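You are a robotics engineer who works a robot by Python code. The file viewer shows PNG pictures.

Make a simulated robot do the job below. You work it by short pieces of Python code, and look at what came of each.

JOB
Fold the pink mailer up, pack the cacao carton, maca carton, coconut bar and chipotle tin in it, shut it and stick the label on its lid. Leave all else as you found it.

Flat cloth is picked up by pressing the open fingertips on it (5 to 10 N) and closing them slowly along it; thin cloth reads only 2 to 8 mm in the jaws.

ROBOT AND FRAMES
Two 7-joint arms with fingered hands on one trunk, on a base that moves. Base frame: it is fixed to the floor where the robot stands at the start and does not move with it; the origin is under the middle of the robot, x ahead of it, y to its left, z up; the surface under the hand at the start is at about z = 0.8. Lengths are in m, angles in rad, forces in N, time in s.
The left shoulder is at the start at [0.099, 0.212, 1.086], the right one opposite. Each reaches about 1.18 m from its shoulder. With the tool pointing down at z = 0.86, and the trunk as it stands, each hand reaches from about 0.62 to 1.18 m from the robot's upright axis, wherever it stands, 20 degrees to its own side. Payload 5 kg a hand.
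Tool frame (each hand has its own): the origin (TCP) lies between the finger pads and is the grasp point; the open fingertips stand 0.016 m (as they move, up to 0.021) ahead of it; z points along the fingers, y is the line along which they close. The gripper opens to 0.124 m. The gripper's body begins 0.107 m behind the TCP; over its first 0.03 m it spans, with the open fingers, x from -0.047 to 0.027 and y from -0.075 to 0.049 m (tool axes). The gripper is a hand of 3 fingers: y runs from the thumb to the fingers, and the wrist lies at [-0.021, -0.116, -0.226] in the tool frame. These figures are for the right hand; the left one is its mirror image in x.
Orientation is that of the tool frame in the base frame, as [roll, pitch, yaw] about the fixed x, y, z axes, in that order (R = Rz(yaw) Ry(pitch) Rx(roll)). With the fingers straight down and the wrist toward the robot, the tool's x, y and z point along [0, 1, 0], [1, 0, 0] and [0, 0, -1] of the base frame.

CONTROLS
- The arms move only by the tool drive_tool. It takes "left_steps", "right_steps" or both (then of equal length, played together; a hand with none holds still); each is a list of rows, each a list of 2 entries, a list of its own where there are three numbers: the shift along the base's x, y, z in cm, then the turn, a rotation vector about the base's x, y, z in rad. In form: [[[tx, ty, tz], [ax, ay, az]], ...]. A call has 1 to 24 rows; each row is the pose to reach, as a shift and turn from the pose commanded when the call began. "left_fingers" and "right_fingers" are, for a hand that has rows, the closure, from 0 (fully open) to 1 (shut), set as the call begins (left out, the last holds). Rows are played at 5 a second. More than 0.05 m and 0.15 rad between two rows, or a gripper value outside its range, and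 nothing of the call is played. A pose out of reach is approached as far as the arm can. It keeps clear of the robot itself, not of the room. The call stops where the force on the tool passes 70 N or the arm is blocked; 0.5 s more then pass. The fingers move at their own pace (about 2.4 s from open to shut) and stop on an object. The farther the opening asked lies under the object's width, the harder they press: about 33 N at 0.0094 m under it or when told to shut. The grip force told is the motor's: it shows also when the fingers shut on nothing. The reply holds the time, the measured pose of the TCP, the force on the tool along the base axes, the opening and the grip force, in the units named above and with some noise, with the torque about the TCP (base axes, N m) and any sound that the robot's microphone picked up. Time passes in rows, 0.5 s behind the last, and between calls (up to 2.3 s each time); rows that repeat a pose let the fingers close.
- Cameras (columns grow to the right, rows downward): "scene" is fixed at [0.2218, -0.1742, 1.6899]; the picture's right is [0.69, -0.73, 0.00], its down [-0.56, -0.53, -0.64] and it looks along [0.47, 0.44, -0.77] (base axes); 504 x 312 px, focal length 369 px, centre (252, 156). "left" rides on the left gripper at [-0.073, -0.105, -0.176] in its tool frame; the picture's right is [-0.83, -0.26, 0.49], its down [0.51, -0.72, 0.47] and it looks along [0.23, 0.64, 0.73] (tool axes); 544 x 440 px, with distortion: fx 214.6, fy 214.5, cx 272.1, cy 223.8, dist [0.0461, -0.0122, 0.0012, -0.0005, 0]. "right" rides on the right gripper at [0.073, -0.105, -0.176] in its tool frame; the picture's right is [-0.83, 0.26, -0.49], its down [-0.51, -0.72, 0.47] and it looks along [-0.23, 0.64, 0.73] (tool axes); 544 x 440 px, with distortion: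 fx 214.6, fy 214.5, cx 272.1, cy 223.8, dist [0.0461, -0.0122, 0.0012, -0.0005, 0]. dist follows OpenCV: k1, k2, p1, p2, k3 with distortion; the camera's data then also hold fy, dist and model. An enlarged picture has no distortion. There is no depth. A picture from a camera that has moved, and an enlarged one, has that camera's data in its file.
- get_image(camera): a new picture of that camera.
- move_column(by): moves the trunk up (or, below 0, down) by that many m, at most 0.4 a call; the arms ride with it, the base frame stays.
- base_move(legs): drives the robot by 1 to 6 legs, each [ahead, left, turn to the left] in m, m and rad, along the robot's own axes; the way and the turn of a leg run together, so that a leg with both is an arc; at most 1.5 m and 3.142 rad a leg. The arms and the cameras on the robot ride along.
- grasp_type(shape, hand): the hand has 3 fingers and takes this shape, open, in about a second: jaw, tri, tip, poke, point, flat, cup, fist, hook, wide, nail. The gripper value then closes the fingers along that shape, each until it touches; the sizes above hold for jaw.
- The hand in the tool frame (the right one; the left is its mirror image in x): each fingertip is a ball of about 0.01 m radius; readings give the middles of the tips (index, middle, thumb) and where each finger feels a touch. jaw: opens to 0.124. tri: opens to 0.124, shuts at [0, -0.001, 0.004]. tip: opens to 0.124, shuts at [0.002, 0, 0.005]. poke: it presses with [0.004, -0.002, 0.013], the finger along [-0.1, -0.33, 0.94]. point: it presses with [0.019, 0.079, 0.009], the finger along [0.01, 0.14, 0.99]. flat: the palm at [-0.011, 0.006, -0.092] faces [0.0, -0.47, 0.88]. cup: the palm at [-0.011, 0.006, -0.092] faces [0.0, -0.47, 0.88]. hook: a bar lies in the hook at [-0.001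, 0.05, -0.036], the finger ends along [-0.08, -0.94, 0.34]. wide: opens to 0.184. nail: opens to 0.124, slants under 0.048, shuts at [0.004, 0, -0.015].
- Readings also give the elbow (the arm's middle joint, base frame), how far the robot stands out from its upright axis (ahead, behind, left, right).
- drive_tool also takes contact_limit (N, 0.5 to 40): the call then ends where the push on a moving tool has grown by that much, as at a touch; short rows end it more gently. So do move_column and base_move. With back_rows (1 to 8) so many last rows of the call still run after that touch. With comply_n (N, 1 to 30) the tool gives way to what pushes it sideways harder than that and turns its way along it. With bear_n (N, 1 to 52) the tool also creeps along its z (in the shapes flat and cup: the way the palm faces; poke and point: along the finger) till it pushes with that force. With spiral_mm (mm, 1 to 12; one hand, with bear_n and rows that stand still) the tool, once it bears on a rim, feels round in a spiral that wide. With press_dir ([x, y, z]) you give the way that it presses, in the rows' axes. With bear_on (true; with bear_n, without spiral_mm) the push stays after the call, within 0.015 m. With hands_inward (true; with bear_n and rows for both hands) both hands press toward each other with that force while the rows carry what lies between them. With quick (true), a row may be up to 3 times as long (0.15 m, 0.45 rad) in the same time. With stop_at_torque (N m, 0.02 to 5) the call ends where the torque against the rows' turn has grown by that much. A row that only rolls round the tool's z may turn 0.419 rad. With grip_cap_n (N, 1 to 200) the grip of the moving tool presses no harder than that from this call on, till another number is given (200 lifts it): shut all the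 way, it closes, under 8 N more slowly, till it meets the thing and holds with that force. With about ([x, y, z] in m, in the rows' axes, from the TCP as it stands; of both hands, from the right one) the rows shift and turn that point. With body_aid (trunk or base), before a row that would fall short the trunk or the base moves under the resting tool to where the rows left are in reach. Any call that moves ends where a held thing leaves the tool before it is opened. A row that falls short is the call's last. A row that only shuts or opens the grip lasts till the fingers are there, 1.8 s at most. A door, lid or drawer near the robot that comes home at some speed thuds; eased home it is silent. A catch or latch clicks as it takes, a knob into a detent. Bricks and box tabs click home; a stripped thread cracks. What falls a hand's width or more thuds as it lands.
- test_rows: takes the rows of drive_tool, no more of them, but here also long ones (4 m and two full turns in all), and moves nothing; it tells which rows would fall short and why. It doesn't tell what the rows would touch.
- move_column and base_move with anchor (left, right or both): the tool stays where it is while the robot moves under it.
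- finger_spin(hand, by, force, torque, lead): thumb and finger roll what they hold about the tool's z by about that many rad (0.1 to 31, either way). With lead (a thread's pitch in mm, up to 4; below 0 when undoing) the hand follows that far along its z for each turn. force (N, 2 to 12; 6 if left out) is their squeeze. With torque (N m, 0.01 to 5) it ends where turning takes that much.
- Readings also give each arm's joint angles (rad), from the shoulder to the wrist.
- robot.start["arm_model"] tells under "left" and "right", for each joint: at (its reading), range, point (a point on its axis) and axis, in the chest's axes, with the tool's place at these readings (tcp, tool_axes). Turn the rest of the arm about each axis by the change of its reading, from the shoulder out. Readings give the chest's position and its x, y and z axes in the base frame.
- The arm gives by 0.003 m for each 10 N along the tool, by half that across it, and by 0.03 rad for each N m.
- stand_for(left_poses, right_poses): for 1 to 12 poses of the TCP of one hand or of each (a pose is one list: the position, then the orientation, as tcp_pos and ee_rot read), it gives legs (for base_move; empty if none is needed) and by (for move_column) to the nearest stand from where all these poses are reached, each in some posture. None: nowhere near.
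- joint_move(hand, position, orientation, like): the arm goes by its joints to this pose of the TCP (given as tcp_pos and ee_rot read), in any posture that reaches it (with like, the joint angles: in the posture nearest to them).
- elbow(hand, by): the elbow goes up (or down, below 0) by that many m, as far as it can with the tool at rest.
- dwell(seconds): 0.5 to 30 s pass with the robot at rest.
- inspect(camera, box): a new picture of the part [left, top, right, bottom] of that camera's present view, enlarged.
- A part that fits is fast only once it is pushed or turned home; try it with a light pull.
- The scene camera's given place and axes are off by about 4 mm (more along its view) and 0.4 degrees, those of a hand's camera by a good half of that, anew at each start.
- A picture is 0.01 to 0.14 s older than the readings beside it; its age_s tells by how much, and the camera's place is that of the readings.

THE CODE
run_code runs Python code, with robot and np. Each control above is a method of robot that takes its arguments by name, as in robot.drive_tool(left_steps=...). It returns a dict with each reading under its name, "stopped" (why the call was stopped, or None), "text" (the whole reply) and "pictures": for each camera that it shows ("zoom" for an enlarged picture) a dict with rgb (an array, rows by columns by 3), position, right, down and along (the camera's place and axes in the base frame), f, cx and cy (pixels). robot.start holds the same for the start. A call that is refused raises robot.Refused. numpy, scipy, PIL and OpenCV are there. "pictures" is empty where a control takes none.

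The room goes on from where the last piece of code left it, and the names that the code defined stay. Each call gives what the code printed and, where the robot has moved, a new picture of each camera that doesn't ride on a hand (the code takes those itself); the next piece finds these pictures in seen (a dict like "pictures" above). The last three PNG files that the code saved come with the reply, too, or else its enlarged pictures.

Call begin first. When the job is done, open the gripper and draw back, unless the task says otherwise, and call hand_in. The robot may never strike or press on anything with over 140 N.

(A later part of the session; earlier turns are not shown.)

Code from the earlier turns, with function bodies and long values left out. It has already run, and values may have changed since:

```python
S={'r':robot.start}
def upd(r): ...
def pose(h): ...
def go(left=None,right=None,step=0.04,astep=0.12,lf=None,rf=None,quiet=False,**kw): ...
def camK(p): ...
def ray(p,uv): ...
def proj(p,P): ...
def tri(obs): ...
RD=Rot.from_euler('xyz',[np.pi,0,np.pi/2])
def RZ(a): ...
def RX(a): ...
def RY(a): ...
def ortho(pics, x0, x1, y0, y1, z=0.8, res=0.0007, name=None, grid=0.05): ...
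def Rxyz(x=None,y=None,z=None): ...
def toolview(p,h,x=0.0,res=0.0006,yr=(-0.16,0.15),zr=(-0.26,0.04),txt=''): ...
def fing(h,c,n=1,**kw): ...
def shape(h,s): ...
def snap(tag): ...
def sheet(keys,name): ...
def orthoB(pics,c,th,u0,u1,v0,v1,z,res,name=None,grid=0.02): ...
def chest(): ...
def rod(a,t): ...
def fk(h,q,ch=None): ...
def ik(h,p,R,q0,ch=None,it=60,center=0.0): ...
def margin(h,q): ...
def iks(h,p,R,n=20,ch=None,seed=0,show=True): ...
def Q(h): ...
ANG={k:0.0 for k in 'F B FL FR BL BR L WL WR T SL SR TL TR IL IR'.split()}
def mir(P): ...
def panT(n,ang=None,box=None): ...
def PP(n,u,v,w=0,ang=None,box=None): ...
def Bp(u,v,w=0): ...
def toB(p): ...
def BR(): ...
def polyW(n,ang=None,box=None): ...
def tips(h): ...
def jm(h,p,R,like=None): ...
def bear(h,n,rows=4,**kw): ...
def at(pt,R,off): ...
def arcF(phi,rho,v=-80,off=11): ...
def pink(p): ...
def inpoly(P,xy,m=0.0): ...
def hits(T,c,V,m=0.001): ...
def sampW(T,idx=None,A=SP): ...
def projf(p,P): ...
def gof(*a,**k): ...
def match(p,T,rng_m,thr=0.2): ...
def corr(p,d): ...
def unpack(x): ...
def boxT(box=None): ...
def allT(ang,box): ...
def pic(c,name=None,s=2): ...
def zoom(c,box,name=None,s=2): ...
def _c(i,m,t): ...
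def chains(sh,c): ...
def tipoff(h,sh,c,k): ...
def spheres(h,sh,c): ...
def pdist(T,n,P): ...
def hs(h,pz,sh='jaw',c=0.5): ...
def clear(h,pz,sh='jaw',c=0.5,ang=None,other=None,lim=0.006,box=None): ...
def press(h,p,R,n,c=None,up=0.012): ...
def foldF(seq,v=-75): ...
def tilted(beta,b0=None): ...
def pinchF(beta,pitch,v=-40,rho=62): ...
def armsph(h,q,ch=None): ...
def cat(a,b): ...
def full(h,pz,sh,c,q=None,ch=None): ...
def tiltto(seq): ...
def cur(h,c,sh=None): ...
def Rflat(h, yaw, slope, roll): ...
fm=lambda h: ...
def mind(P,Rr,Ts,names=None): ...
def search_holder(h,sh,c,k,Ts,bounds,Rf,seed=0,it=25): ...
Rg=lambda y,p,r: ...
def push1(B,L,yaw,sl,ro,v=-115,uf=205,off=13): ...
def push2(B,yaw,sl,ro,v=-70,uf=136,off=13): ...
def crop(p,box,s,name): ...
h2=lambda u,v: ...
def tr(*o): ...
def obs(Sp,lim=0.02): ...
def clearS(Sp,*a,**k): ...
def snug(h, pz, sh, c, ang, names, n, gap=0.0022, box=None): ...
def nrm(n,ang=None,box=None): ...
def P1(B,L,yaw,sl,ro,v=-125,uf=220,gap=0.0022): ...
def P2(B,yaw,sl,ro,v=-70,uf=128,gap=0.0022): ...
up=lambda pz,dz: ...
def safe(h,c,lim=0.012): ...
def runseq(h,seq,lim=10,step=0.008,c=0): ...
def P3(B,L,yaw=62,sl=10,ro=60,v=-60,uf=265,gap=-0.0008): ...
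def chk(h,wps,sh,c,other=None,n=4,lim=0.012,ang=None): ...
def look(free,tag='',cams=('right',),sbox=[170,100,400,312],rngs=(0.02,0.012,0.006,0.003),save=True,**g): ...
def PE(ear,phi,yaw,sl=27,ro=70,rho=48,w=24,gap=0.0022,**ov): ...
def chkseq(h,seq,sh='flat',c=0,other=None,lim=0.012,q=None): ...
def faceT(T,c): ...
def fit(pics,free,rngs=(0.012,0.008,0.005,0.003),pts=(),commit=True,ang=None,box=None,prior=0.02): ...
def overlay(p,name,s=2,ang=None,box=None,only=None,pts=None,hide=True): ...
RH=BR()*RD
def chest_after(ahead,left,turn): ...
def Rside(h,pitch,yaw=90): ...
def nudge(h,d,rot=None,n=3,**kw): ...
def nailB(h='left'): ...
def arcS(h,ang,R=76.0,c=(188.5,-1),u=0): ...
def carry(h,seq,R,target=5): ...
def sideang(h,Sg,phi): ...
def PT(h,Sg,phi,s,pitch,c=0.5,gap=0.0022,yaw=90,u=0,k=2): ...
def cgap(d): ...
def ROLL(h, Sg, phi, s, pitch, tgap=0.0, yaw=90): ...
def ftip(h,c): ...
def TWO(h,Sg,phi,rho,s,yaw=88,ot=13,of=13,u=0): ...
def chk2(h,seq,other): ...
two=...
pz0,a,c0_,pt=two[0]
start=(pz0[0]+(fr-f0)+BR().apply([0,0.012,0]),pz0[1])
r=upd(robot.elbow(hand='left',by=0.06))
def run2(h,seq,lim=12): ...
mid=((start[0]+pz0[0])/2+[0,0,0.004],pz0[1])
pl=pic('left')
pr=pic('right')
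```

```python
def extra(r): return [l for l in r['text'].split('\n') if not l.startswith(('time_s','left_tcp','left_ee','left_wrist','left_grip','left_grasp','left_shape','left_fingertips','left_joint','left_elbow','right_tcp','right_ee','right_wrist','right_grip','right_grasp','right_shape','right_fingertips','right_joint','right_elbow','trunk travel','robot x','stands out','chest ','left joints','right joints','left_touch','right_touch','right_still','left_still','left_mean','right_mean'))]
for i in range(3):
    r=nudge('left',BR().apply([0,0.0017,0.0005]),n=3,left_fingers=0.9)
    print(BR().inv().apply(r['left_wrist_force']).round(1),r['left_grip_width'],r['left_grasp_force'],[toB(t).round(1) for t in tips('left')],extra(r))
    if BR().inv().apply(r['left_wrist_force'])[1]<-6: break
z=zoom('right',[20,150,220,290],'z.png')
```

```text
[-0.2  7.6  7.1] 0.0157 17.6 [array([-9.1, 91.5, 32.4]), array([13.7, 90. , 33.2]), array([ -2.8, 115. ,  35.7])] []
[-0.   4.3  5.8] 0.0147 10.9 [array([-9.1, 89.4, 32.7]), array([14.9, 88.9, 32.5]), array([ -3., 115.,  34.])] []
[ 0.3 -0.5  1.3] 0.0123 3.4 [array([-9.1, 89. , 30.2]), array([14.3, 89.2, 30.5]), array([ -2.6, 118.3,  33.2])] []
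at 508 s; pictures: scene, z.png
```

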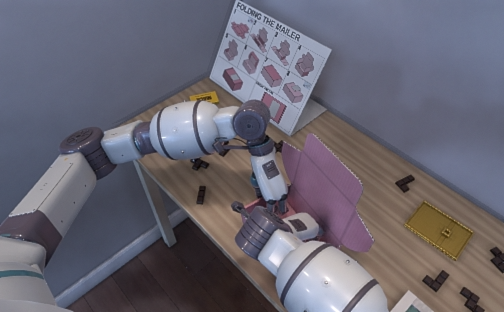

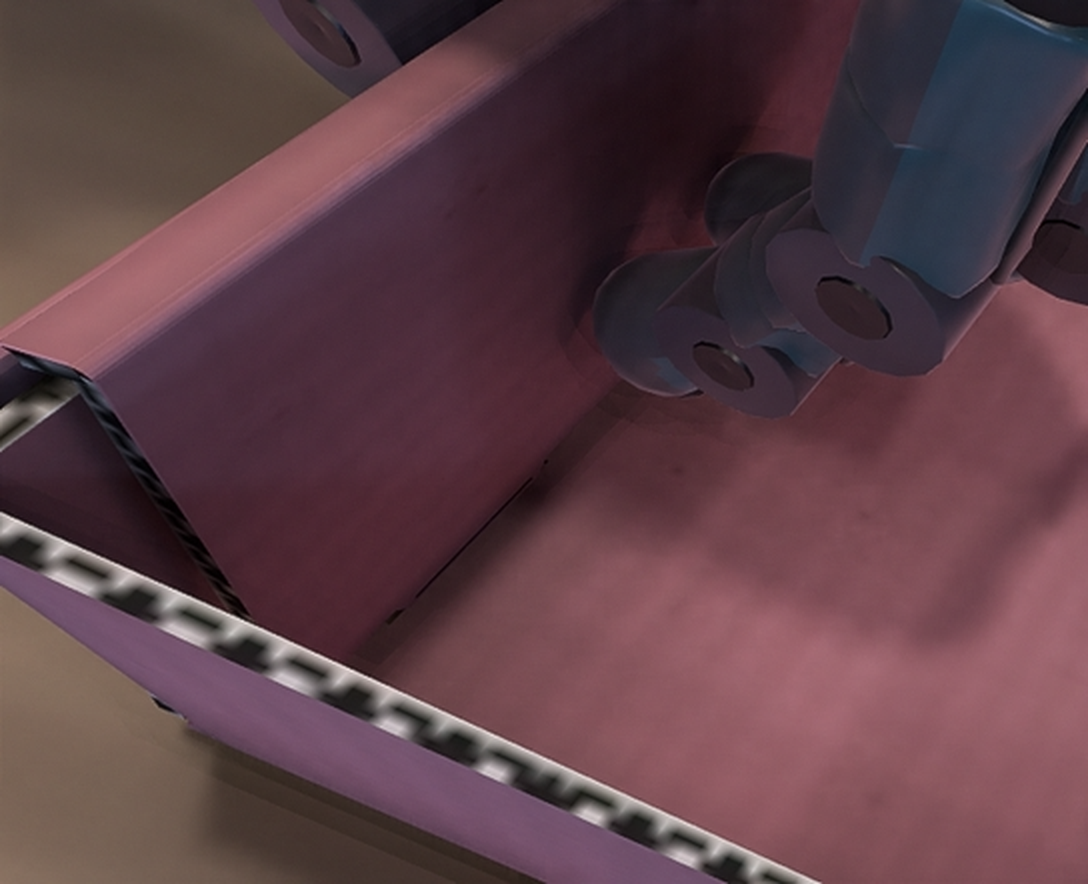

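```python
r=fing('left',1.0); print(BR().inv().apply(r['left_wrist_force']).round(1),r['left_grip_width'],r['left_grasp_force'],[toB(t).round(1) for t in tips('left')],extra(r))
for i in range(3):
    r=nudge('left',BR().apply([0,0.001,0]),n=3)
    print(BR().inv().apply(r['left_wrist_force']).round(1),r['left_grip_width'],r['left_grasp_force'],[toB(t).round(1) for t in tips('left')],extra(r))
    if BR().inv().apply(r['left_wrist_force'])[1]<-6 or extra(r): break
z=zoom('right',[20,150,220,290],'z.png')
```

```text
[-1.8  2.3  0.6] 0.0078 33.3 [array([-10.2,  92.7,  30.5]), array([14.4, 91.3, 31.1]), array([ -2.7, 115.3,  33.1])] []
[-2.5 -2.  -0.8] 0.0077 32.8 [array([-10.4,  91.8,  31. ]), array([12.9, 90.7, 31.7]), array([ -2.8, 114.4,  33.6])] []
[-0.5 -4.   0.1] 0.0077 33.4 [array([-10.4,  92. ,  31.1]), array([12.4, 90.1, 31.8]), array([ -2.9, 114.6,  33.7])] []
[-1.9 -5.6  0. ] 0.0073 32.6 [array([-10.3,  90.1,  31. ]), array([13.8, 90.6, 31. ]), array([ -3.5, 113.3,  33.4])] []
at 511 s; pictures: scene, z.png
```

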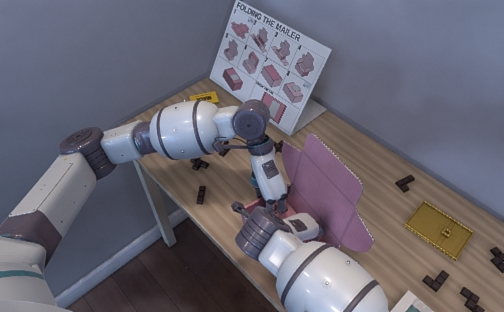

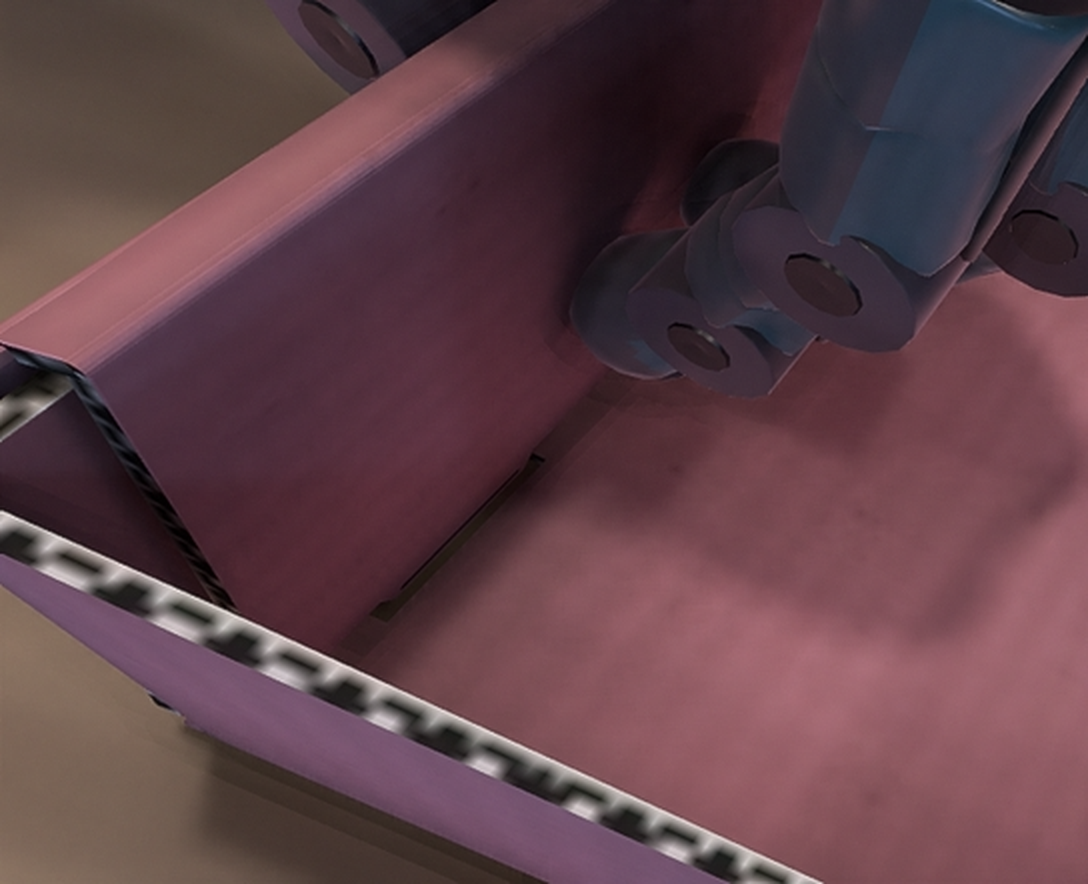

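```python
r=nudge('left',BR().apply([0,-0.002,0]),n=2)
r=fing('left',0.82); r=upd(robot.dwell(seconds=0.5)); print(BR().inv().apply(r['left_mean force']).round(1),r['left_grip_width'],r['left_grasp_force'],r.get('left_touch'),[toB(t).round(1) for t in tips('left')],extra(r))
z=zoom('right',[20,150,220,290],'z.png')
```

```text
[ 0.3 -1.5  0.1] 0.0242 0.1 [[-0.0091, 0.0129, 0.0068], None, None] [array([-10.3,  83.8,  28.9]), array([13.7, 82.5, 29.7]), array([ -2.6, 125.9,  33.9])] []
at 514 s; pictures: scene, z.png
```

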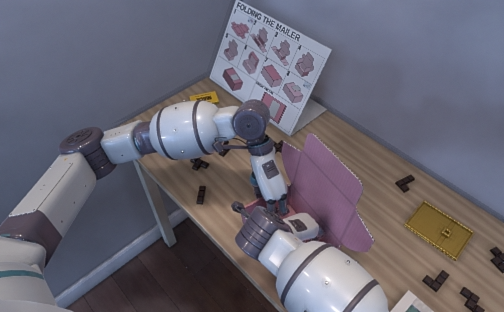

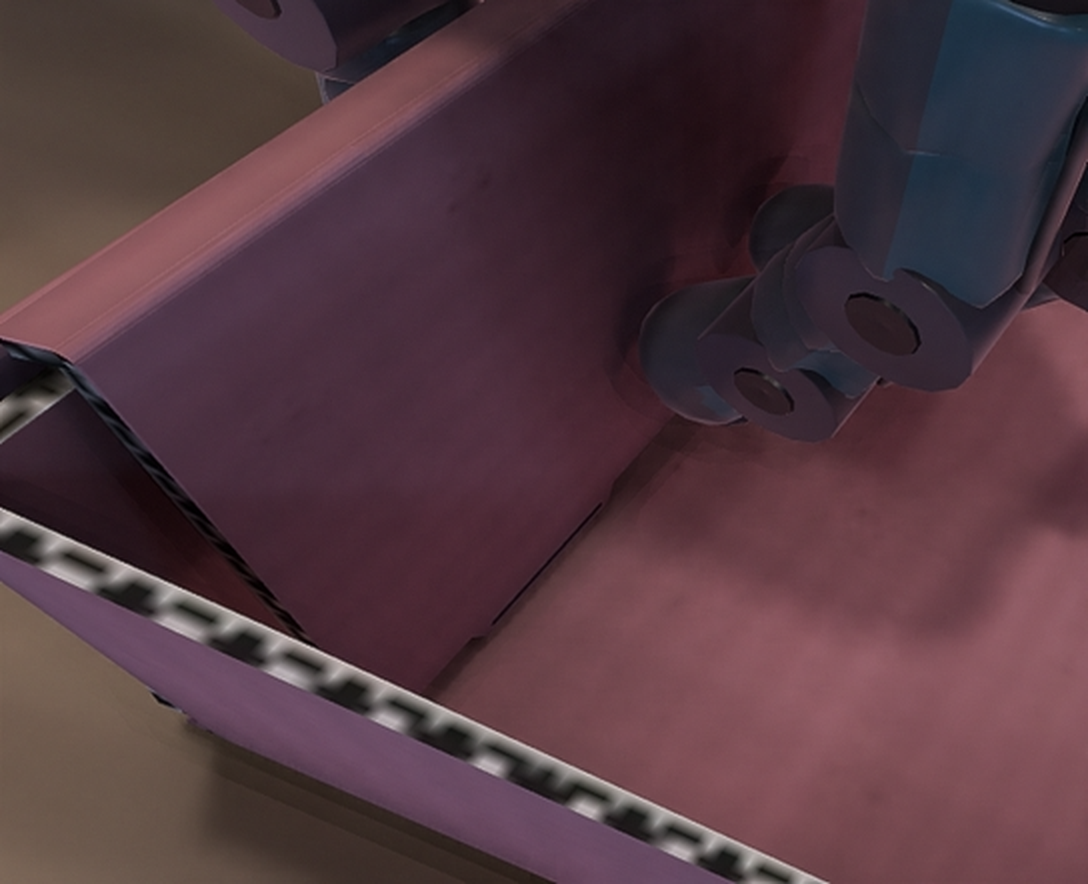

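```python
def onplaneB(p,uv,axis,val):
    c,v=ray(p,[h2(*uv)]); cb=toB(c); vb=toB(c+v[0])-cb; t=(val-cb[axis])/vb[axis]; return cb+vb*t
print('cam',toB(z['position']))
print('slot corners (full squeeze picture)',onplaneB(z,(385,622),2,0),onplaneB(z,(545,460),2,0))
print('inner top corner',onplaneB(z,(68,366),0,-68.5),' squeezed',onplaneB(z,(78,368),0,-68.5))
print('tab line squeezed',onplaneB(z,(402,587),1,101),onplaneB(z,(531,457),1,101))
print('wall bottom squeezed',onplaneB(z,(375,604),1,101),onplaneB(z,(345,635),1,101))
print('tab line now',onplaneB(z,(494,622),0,-48),onplaneB(z,(601,505),0,-27))
z2=zoom('right',[0,180,80,260],'z2.png'); zl=zoom('left',[290,200,360,265],'zl.png')
```

```text
cam [-108.775    37.1959  191.4226]
slot corners (full squeeze picture) [-55.1627  99.0794   0.    ] [-25.5075  98.8302   0.    ]
inner top corner [-68.5    105.3587  73.7552]  squeezed [-68.5    104.4693  74.3319]
tab line squeezed [-49.9111 101.      -1.1664] [-25.4157 101.      -1.5106]
wall bottom squeezed [-54.1084 101.       1.5513] [-59.0052 101.       1.374 ]
tab line now [-48.      90.1609  -4.0653] [-27.      89.3856  -1.7962]
at 514 s; pictures: z2.png, zl.png
```

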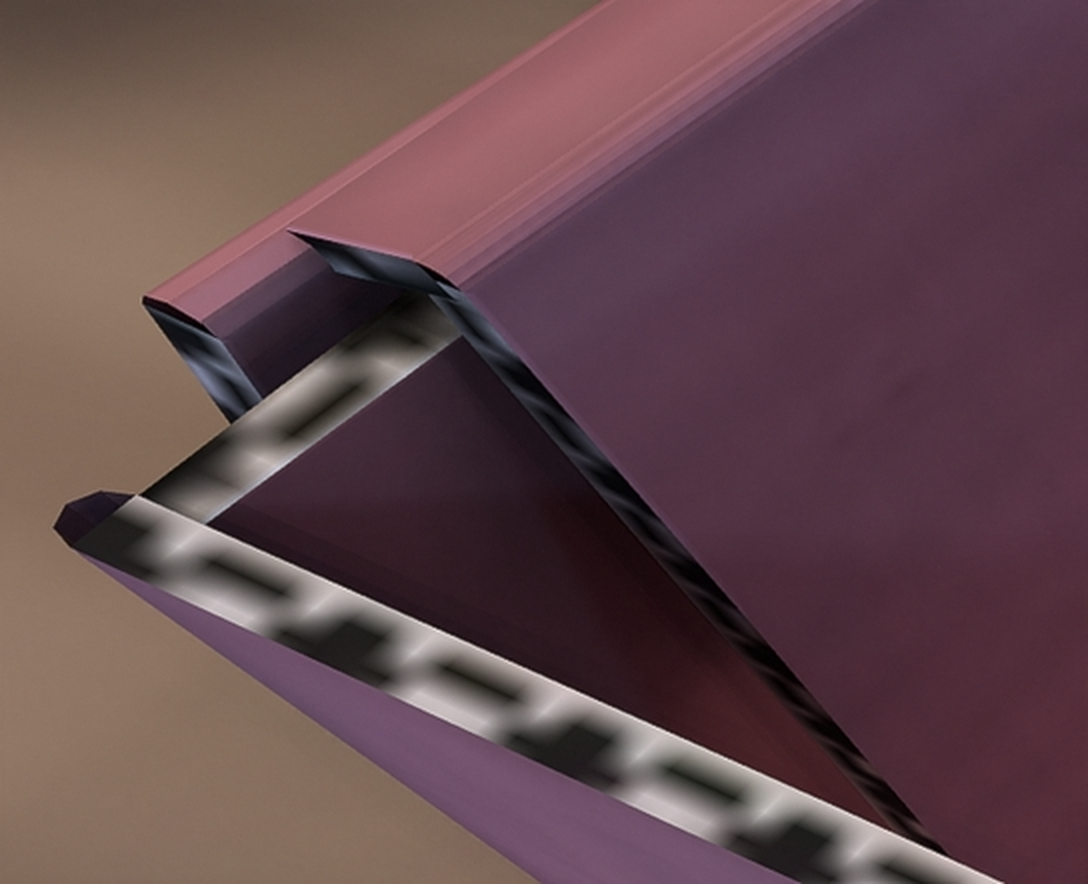

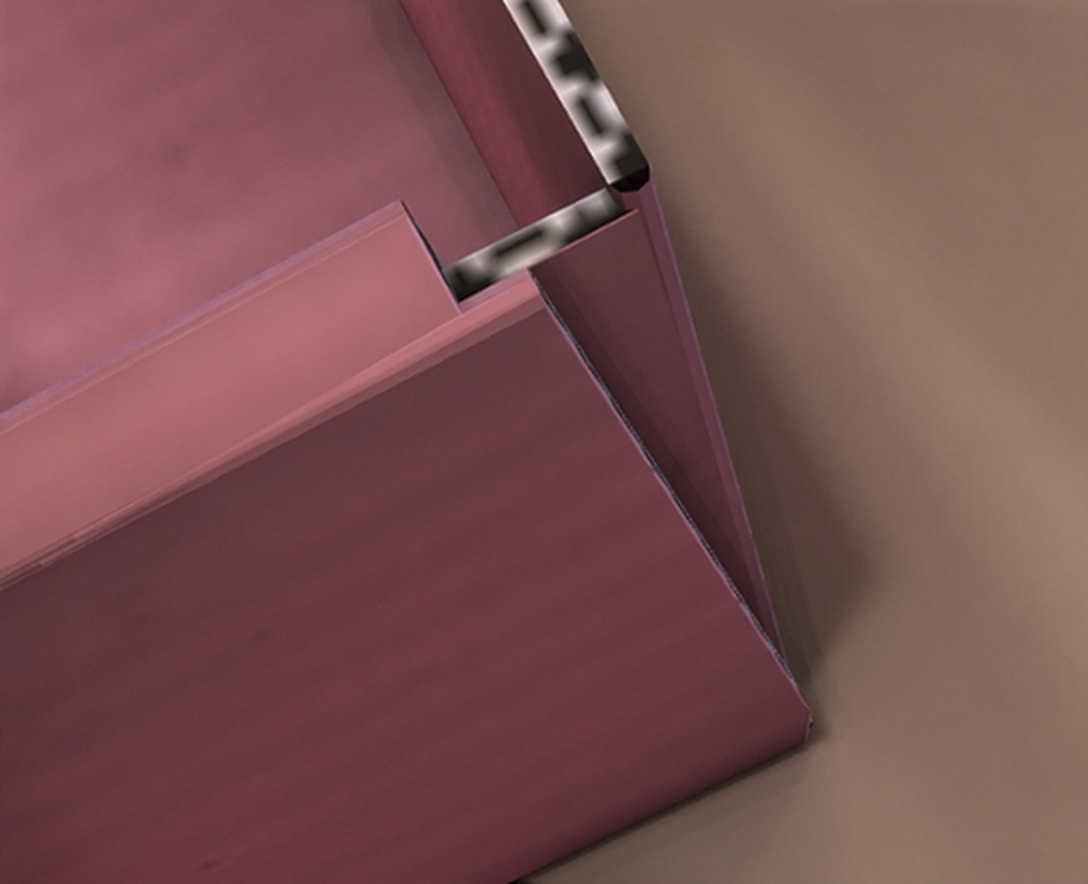

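```python
for n,a,b in (('strip inner',(400,207),(415,260)),('strip outer',(461,311),(288,231)),('outer top',(541,297),(143,300)),('front wall top inner',(611,186),(137,495)),('ear top outer',(637,210),(150,497))):
    X,e=tr((zl,a),(z2,b)); print(n,toB(X).round(1),e)
```

```text
strip inner [-69.2 103.8  79.1] [ 5.5 10. ]
strip outer [-69.2 109.3  75.7] [4.5 8.2]
outer top [-73.4 110.5  75. ] [ 5.7 10.8]
front wall top inner [-79.4 105.7  73.8] [4.7 9.5]
ear top outer [-79.4 106.5  71.9] [0.8 1.4]
at 514 s; pictures: none, as the robot has not moved
```

```python
def pinchS(h,pitch,v=104.2,w=33,yaw=89):
    sv=1 if h=='left' else -1
    return at(Bp(0,sv*v,w),Rside(h,pitch,yaw),np.array([0,0,0.003]))
def rep(h='left'):
    r=S['r']; print(BR().inv().apply(r[h+'_wrist_force']).round(1),r[h+'_grip_width'],r[h+'_grasp_force'],[toB(t).round(1).tolist() for t in tips(h)],extra(r))
go(left=pinchS('left',12,w=38),step=0.004,astep=0.04,quiet=True); rep()
fing('left',1.0); rep()
z=zoom('right',[20,150,220,290],'z0.png')
for pt in (6,0,-6,-12):
    go(left=pinchS('left',pt,w=38+(pt-12)*0.1),step=0.004,astep=0.03,quiet=True); rep()
    if extra(S['r']) or np.linalg.norm(S['r']['left_wrist_force'])>30: break
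z=zoom('right',[20,150,220,290],'z.png')
```

```text
[-1. -1.  0.] 0.0225 0.1 [[-6.9, 84.2, 38.3], [14.7, 85.6, 39.1], [0.2, 126.3, 31.3]] []
[-0.5  4.1 -0.5] 0.0149 32.7 [[-8.1, 92.5, 38.6], [14.8, 92.3, 39.4], [-1.4, 116.3, 35.7]] []
[0.3 9.  0.1] 0.0121 33.1 [[-8.3, 88.9, 38.5], [16.9, 88.0, 37.3], [1.1, 112.0, 37.0]] []
[ 2.3  3.6 -1. ] 0.0115 32.8 [[-10.3, 90.0, 37.6], [14.9, 89.1, 36.2], [-0.8, 113.0, 38.5]] []
[2.1 5.6 0.2] 0.0112 32.7 [[-8.4, 89.1, 38.5], [15.3, 88.5, 35.9], [-0.4, 112.1, 40.5]] []
[2.6 3.9 3.7] 0.0112 33.1 [[-8.1, 89.7, 36.3], [15.2, 88.7, 34.1], [0.1, 113.5, 40.0]] []
at 523 s; pictures: scene, z0.png, z.png
```

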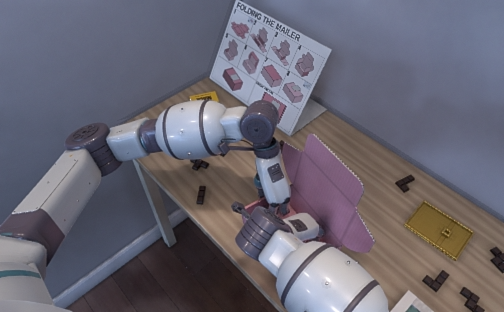

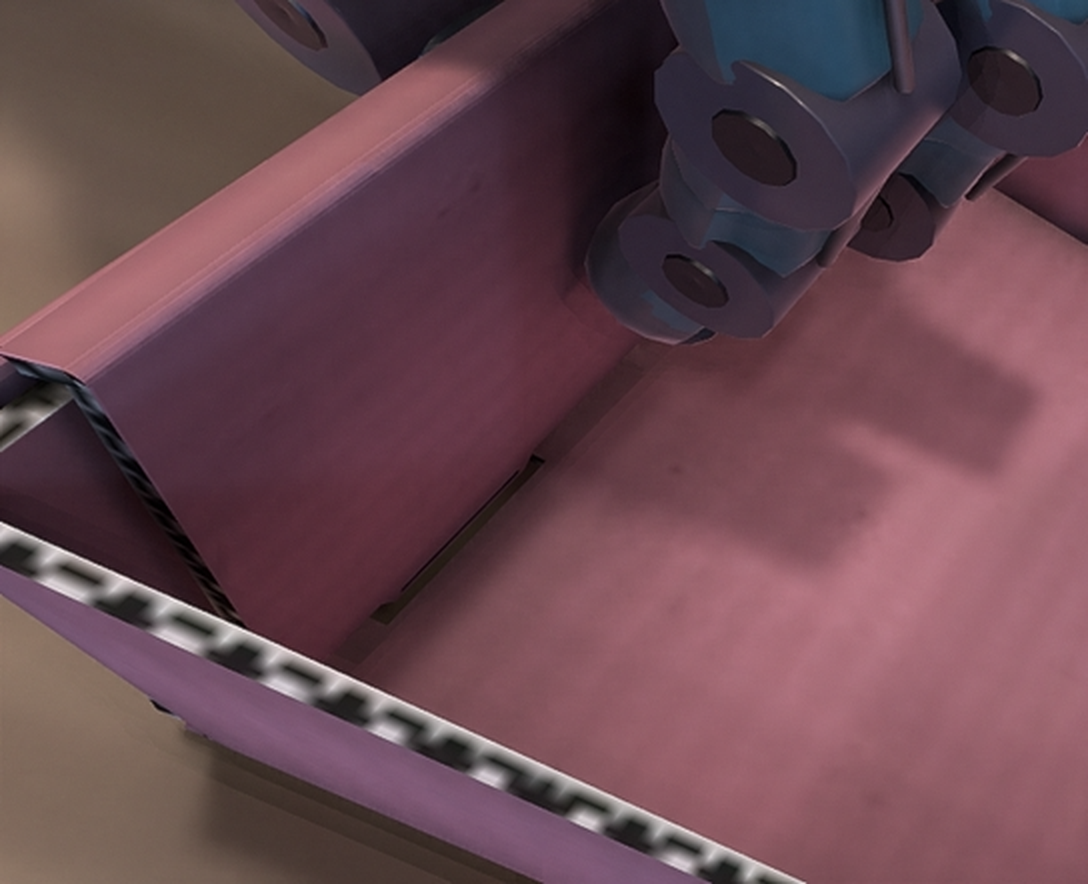

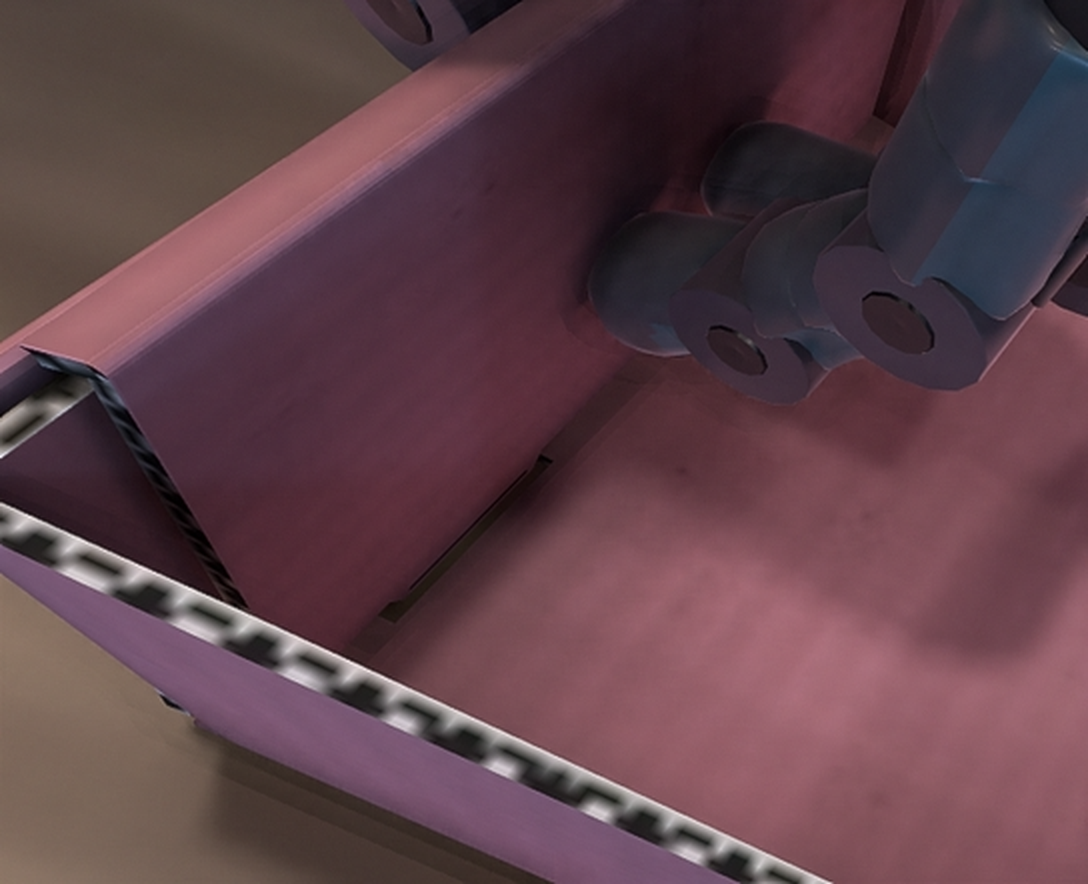

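```python
go(left=pinchS('left',-6,v=105,w=36),step=0.004,astep=0.03,quiet=True); rep()
for i in range(6):
    r=nudge('left',[0,0,-0.002],n=3); rep()
    if extra(r) or np.linalg.norm(r['left_wrist_force'])>24: break
z=zoom('right',[20,150,220,290],'z.png')
```

```text
[-1.5 -0.8  8.5] 0.0111 33.0 [[-7.5, 89.7, 34.7], [14.8, 90.0, 35.0], [-0.9, 112.7, 38.4]] []
[-1.  -1.5 11.7] 0.0111 32.7 [[-7.6, 89.8, 34.5], [15.0, 88.1, 35.2], [-0.9, 112.8, 38.2]] []
[-1.9  2.3 12.9] 0.0111 33.0 [[-7.5, 89.6, 34.4], [15.1, 88.3, 34.7], [-0.8, 112.6, 38.1]] []
[-2.   0.9 17.2] 0.0115 32.8 [[-6.9, 89.2, 34.9], [14.0, 87.8, 34.1], [-0.7, 112.1, 37.3]] []
[ 0.6  0.1 19.4] 0.0119 33.6 [[-6.9, 89.1, 34.8], [14.0, 87.7, 34.0], [-0.7, 112.0, 37.2]] []
[ 1.2 -0.5 22.5] 0.012 32.8 [[-6.9, 89.0, 34.6], [14.0, 87.7, 33.8], [-0.8, 112.0, 37.0]] []
[ 0.8  1.2 26. ] 0.012 32.9 [[-6.2, 90.8, 34.7], [14.8, 89.5, 33.9], [-0.0, 113.8, 37.1]] []
at 529 s; pictures: scene, z.png
```

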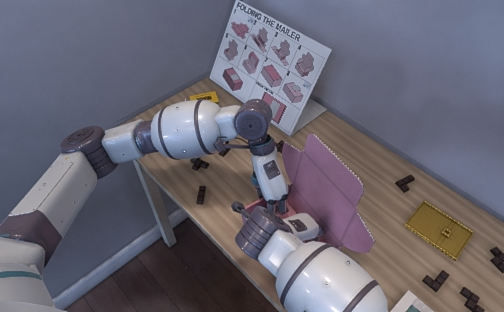

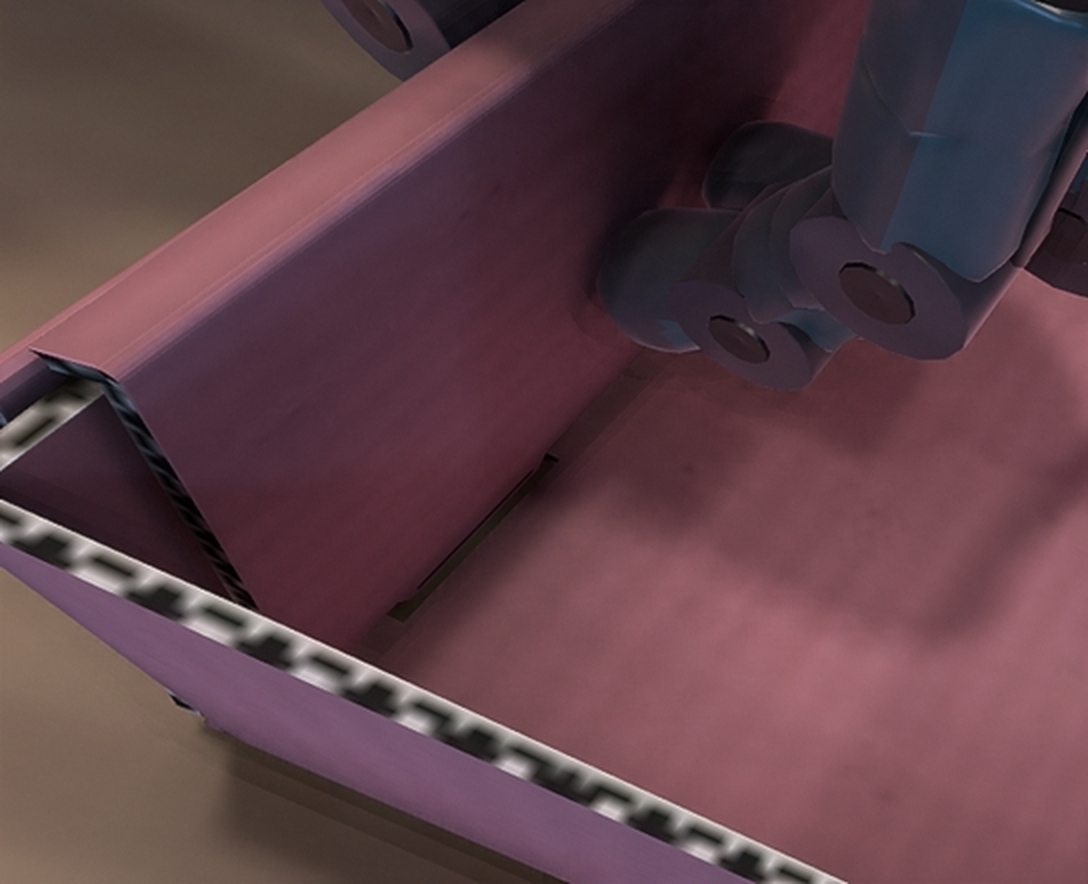

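```python
r=nudge('left',[0,0,0.013],n=5); rep()
fing('left',0.84)
pzL=at(Bp(24,105,36),Rside('left',0,89),np.array([0,0,0.003]))
print(clearS(full('left',pzL,'jaw',0.9)[0],dict(ANG,SL=90,TL=90,IL=90),lim=0.02))
go(left=pzL,step=0.005,astep=0.04,quiet=True); rep()
fing('left',1.0,grip_cap_n=7); fing('left',1.0); rep()
ANG.update(SL=90,TL=65,IL=115,FL=90,BL=90)
z=zoom('right',[20,150,220,290],'z.png')
OL=cur('left',0.9)
Rpr=Rflat('right',80,20,12); pzR=at(Bp(-28,101,92),Rpr,fm('right'))
print(clearS(full('right',pzR,'flat',0)[0],None,OL,lim=0.02))
```

```text
[-0.3 -2.4  3.3] 0.0118 32.8 [[-8.2, 92.3, 35.6], [13.8, 90.1, 35.1], [-0.9, 114.3, 38.5]] []
FL:iT 19 | BL:tT 3 | WL:wr 18 | SL:tT 3 | TL:i1 14 | IL:mT -0  # 
[-1.1 -1.2  0.4] 0.0201 0.1 [[17.9, 86.6, 35.7], [38.4, 85.4, 35.4], [23.9, 117.5, 35.5]] []
[-0.2  3.7  0.4] 0.0122 7.3 [[15.6, 87.4, 33.3], [39.9, 87.4, 33.4], [23.4, 114.9, 35.2]] []
FL:mT 7 | SL:mT 5 | TL:mT 1 | IL:mT 1 | hands m1-i0 26  #
at 536 s; pictures: scene, z.png
```

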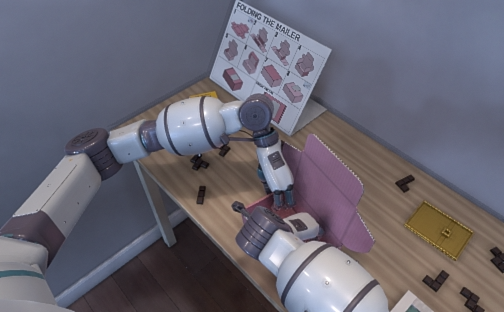

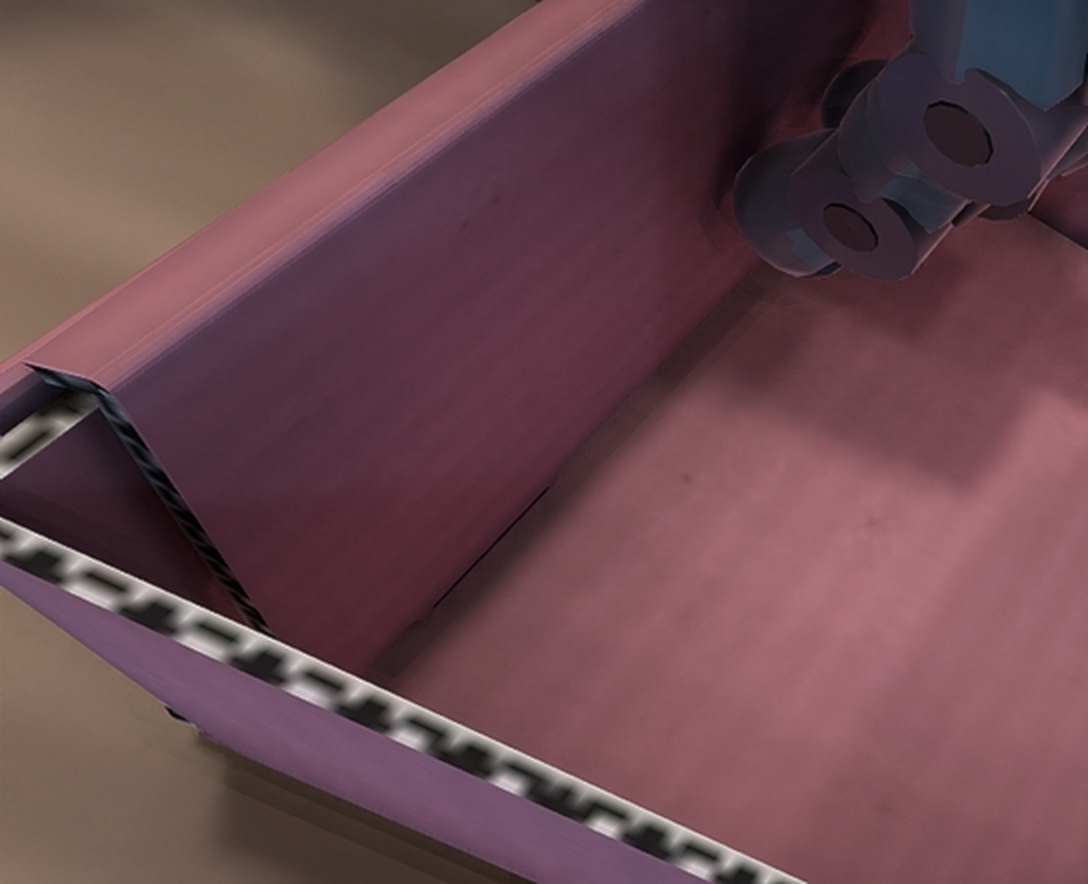

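```python
r=nudge('left',BR().apply([0,0.0015,0]),n=2)
p,R=pose('right'); gof(right=(p+[0,0,0.006],R),quiet=True); fing('right',0.85)
gof(right=(Bp(-10,-35,105),RH),quiet=True)
wps=[(Bp(-40,-60,150),RH),(Bp(-70,-200,180),BR()*RZ(45)*RD)]
go(right=wps,quiet=True); shape('right','flat')
pzR=at(Bp(-28,101,92),Rpr,fm('right'))
wps=[(pzR[0]+BR().apply([-0.0,-0.1,0.04]),Rpr),up(pzR,0.012)]
OL=cur('left',0.9); chk('right',wps,'flat',0,OL,n=2)
go(right=wps[:1],quiet=True)
ps=look(['x','y','th','F','B'],'1',cams=('left','right'),rngs=(0.008,0.004,0.003)); rep()
```

```text
[ -76. -152.  129.] hands mT-palm 106  #  m0.21
[ -81. -104.   77.] hands mT-palm 59  #  m0.30
[-81. -54.  63.] hands mT-palm 27  #  m0.34
[-81.  -4.  49.] hands m1-palm 26  #  m0.39
fit n [94, 148, 171] med 0.58 mm x=0.6126(0.0002) y=0.0679(0.0002) th=-14.7(0.1) F=86.6(0.2) B=85.4(0.1)
[ 0.2 -0.3  0.1] 0.0102 7.0 [[17.7, 90.2, 33.8], [43.4, 89.5, 31.9], [27.4, 115.8, 34.2]] []
at 544 s; pictures: scene, l1.png, r1.png, s1.png
```

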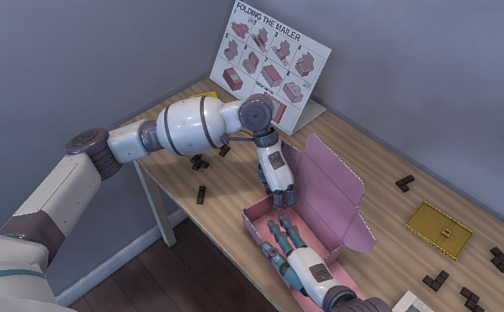

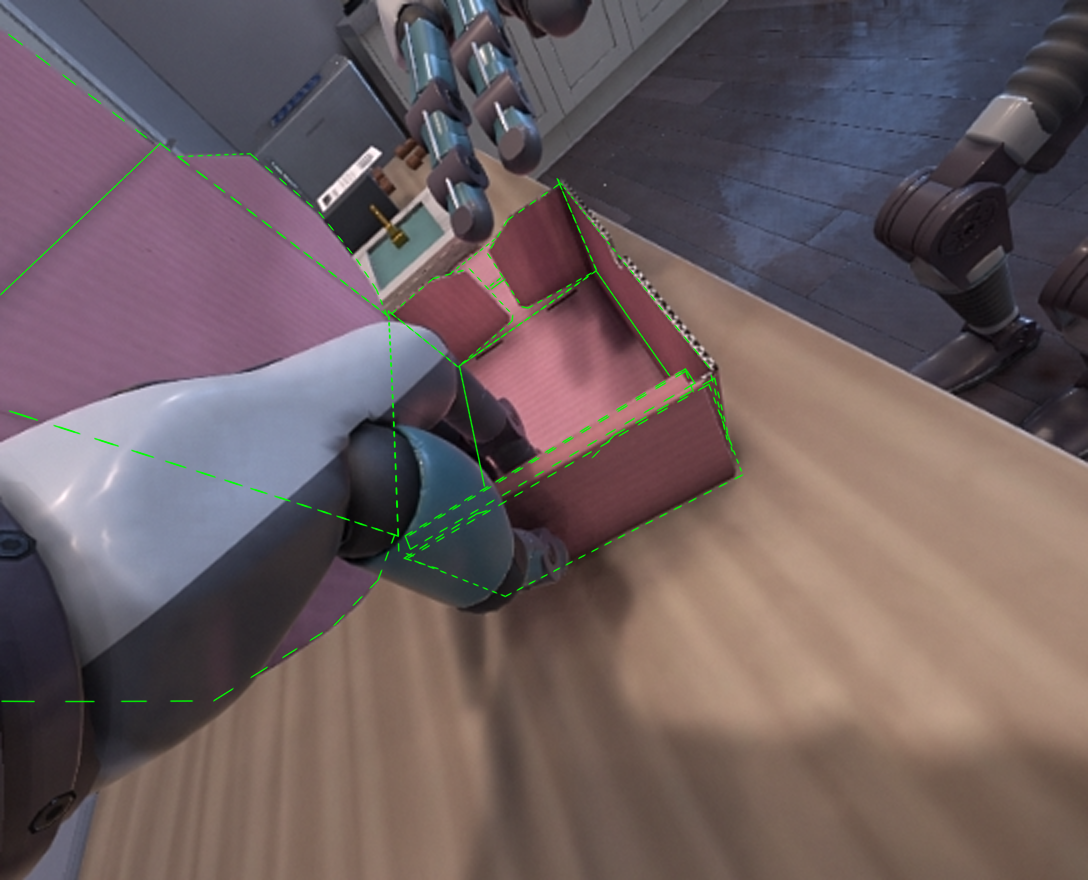

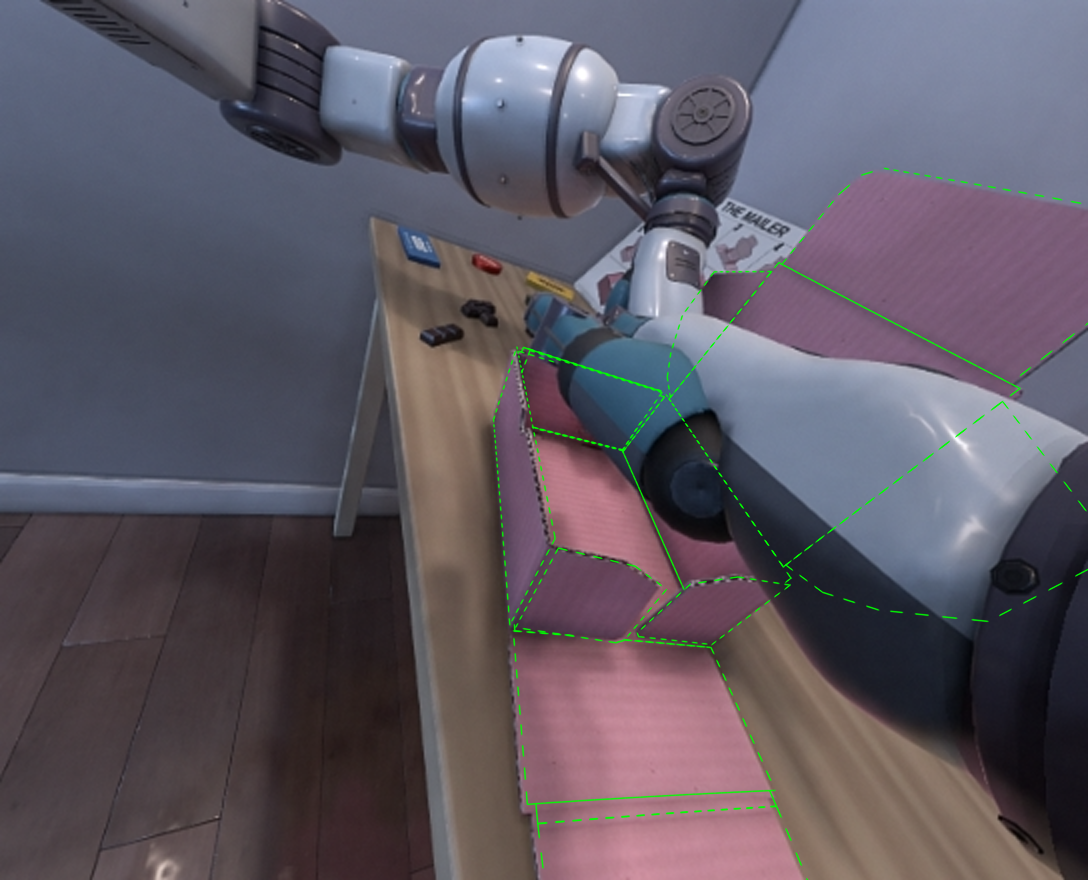

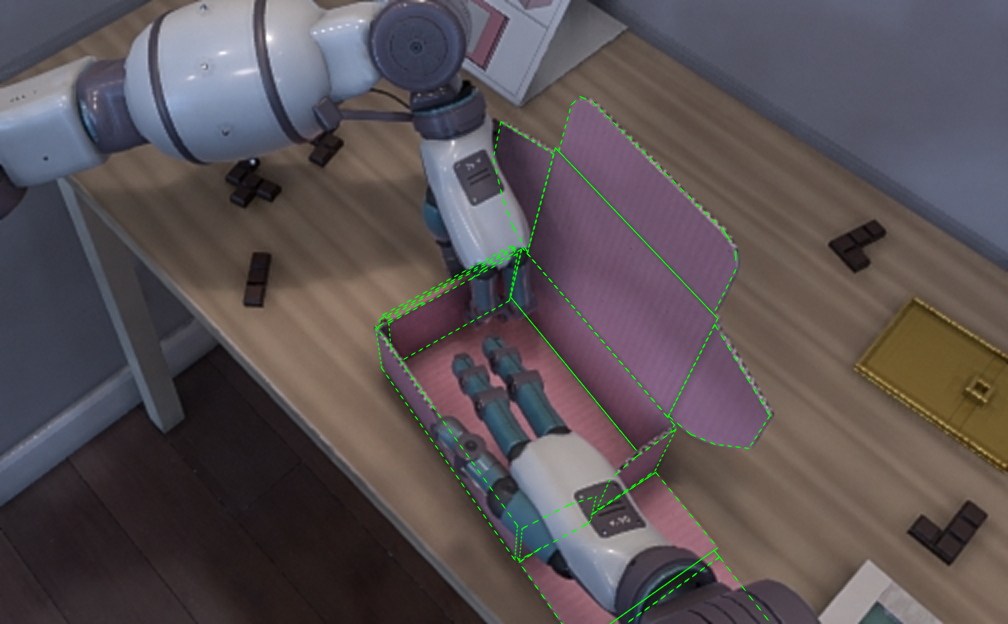

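```python
fmr=np.array(S['r']['right_fingertips'][1]); Rpr=Rflat('right',80,20,12)
go(right=at(Bp(-22,101,102),Rpr,fmr),step=0.02,quiet=True)
r=go(right=at(Bp(-22,101,84),Rpr,fmr),step=0.002,contact_limit=2); print(tips('right')[1],toB(tips('right')[1]))
fing('left',1.0,grip_cap_n=12); rep('left')
for i in range(8):
    r=nudge('right',[0,0,-0.0025],n=3); p,R=pose('right'); t=r.get('right_touch')
    print(BR().inv().apply(r['right_wrist_force']).round(1),toB(tips('right')[1]).round(1),[None if x is None else toB(p+R.apply(x)).round(1) for x in t] if t else None,'L',r['left_grip_width'],BR().inv().apply(r['left_wrist_force']).round(1),extra(r))
    if extra(r) or np.linalg.norm(r['right_wrist_force'])>24: break
zl=zoom('left',[250,140,390,260],'zl.png'); zs=zoom('scene',[235,195,305,255],'zs.png')
```

```text
t 548.8 stopped: stopped in row 11 (right hand): the force on the tool changed by as much as was asked; the commanded pose now lies on the row's line, as far along as the tool got
  right [0.5357, 0.0829, 0.8323] [2.832, -0.2, 2.644] F [-0.3, 0.3, 3.3] w 0.1187 g 0.1
   * left_touch: [[-0.0087, 0.0112, 0.0038], [0.0156, 0.0112, 0.0046], [0.0007, 0.002, 0.0031]]
   * right_touch: [-, [-0.0174, 0.1292, -0.018], -]
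   * right joints allow a turn about the tool's z of: [2.443, -3.316]
   * stopped in row 11 (right hand): the force on the tool changed by as much as was asked; the commanded pose now lies on the row's line, as far along as the tool got
[0.6166 0.1734 0.8923] [-22.7817 102.5376  89.8528]
[-0.  -0.6 -1.5] 0.011 12.2 [[16.7, 90.3, 34.2], [40.5, 90.8, 32.2], [25.4, 115.8, 34.7]] []
[-0.9 -0.   4.2] [-24.9 102.1  89. ] [None, array([-24.2, 100.6,  81.1]), None] L 0.0109 [ 0.5 -0.2 -2.3] []
[-2.  -0.3  4.5] [-23.1 102.1  87.7] [None, array([-23.8, 100.8,  81. ]), None] L 0.0109 [-0.   0.4 -3. ] []
[-1.7  0.1  7.9] [-23.4 101.6  88.1] [None, array([-23.5,  99.2,  82. ]), None] L 0.0109 [ 0.6 -0.  -3.1] []
[-0.6  1.4  9.1] [-23.7 102.1  89.6] [None, array([-24.1,  99.5,  82. ]), None] L 0.0108 [ 0.9 -0.5 -2.9] []
[-0.8  2.7 12.2] [-23.8 101.3  86.6] [None, array([-24.2,  98.8,  79.5]), None] L 0.0108 [ 0.3 -1.  -3.3] []
[ 1.3  2.  14.1] [-24.4 100.8  87. ] [None, array([-23.3,  99.3,  80.8]), None] L 0.0117 [ 0.1 -2.  -3.9] []
[ 0.3  3.7 15.8] [-25.3 100.1  86. ] [None, array([-24.7,  99.1,  79.3]), None] L 0.0117 [ 0.3 -1.9 -3.9] []
[-0.9  1.9 18.1] [-23.7 100.8  86.1] [None, array([-24.2,  99.7,  79.8]), None] L 0.0117 [ 0.5 -0.8 -4.9] []
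at 558 s; pictures: scene, zl.png, zs.png
```

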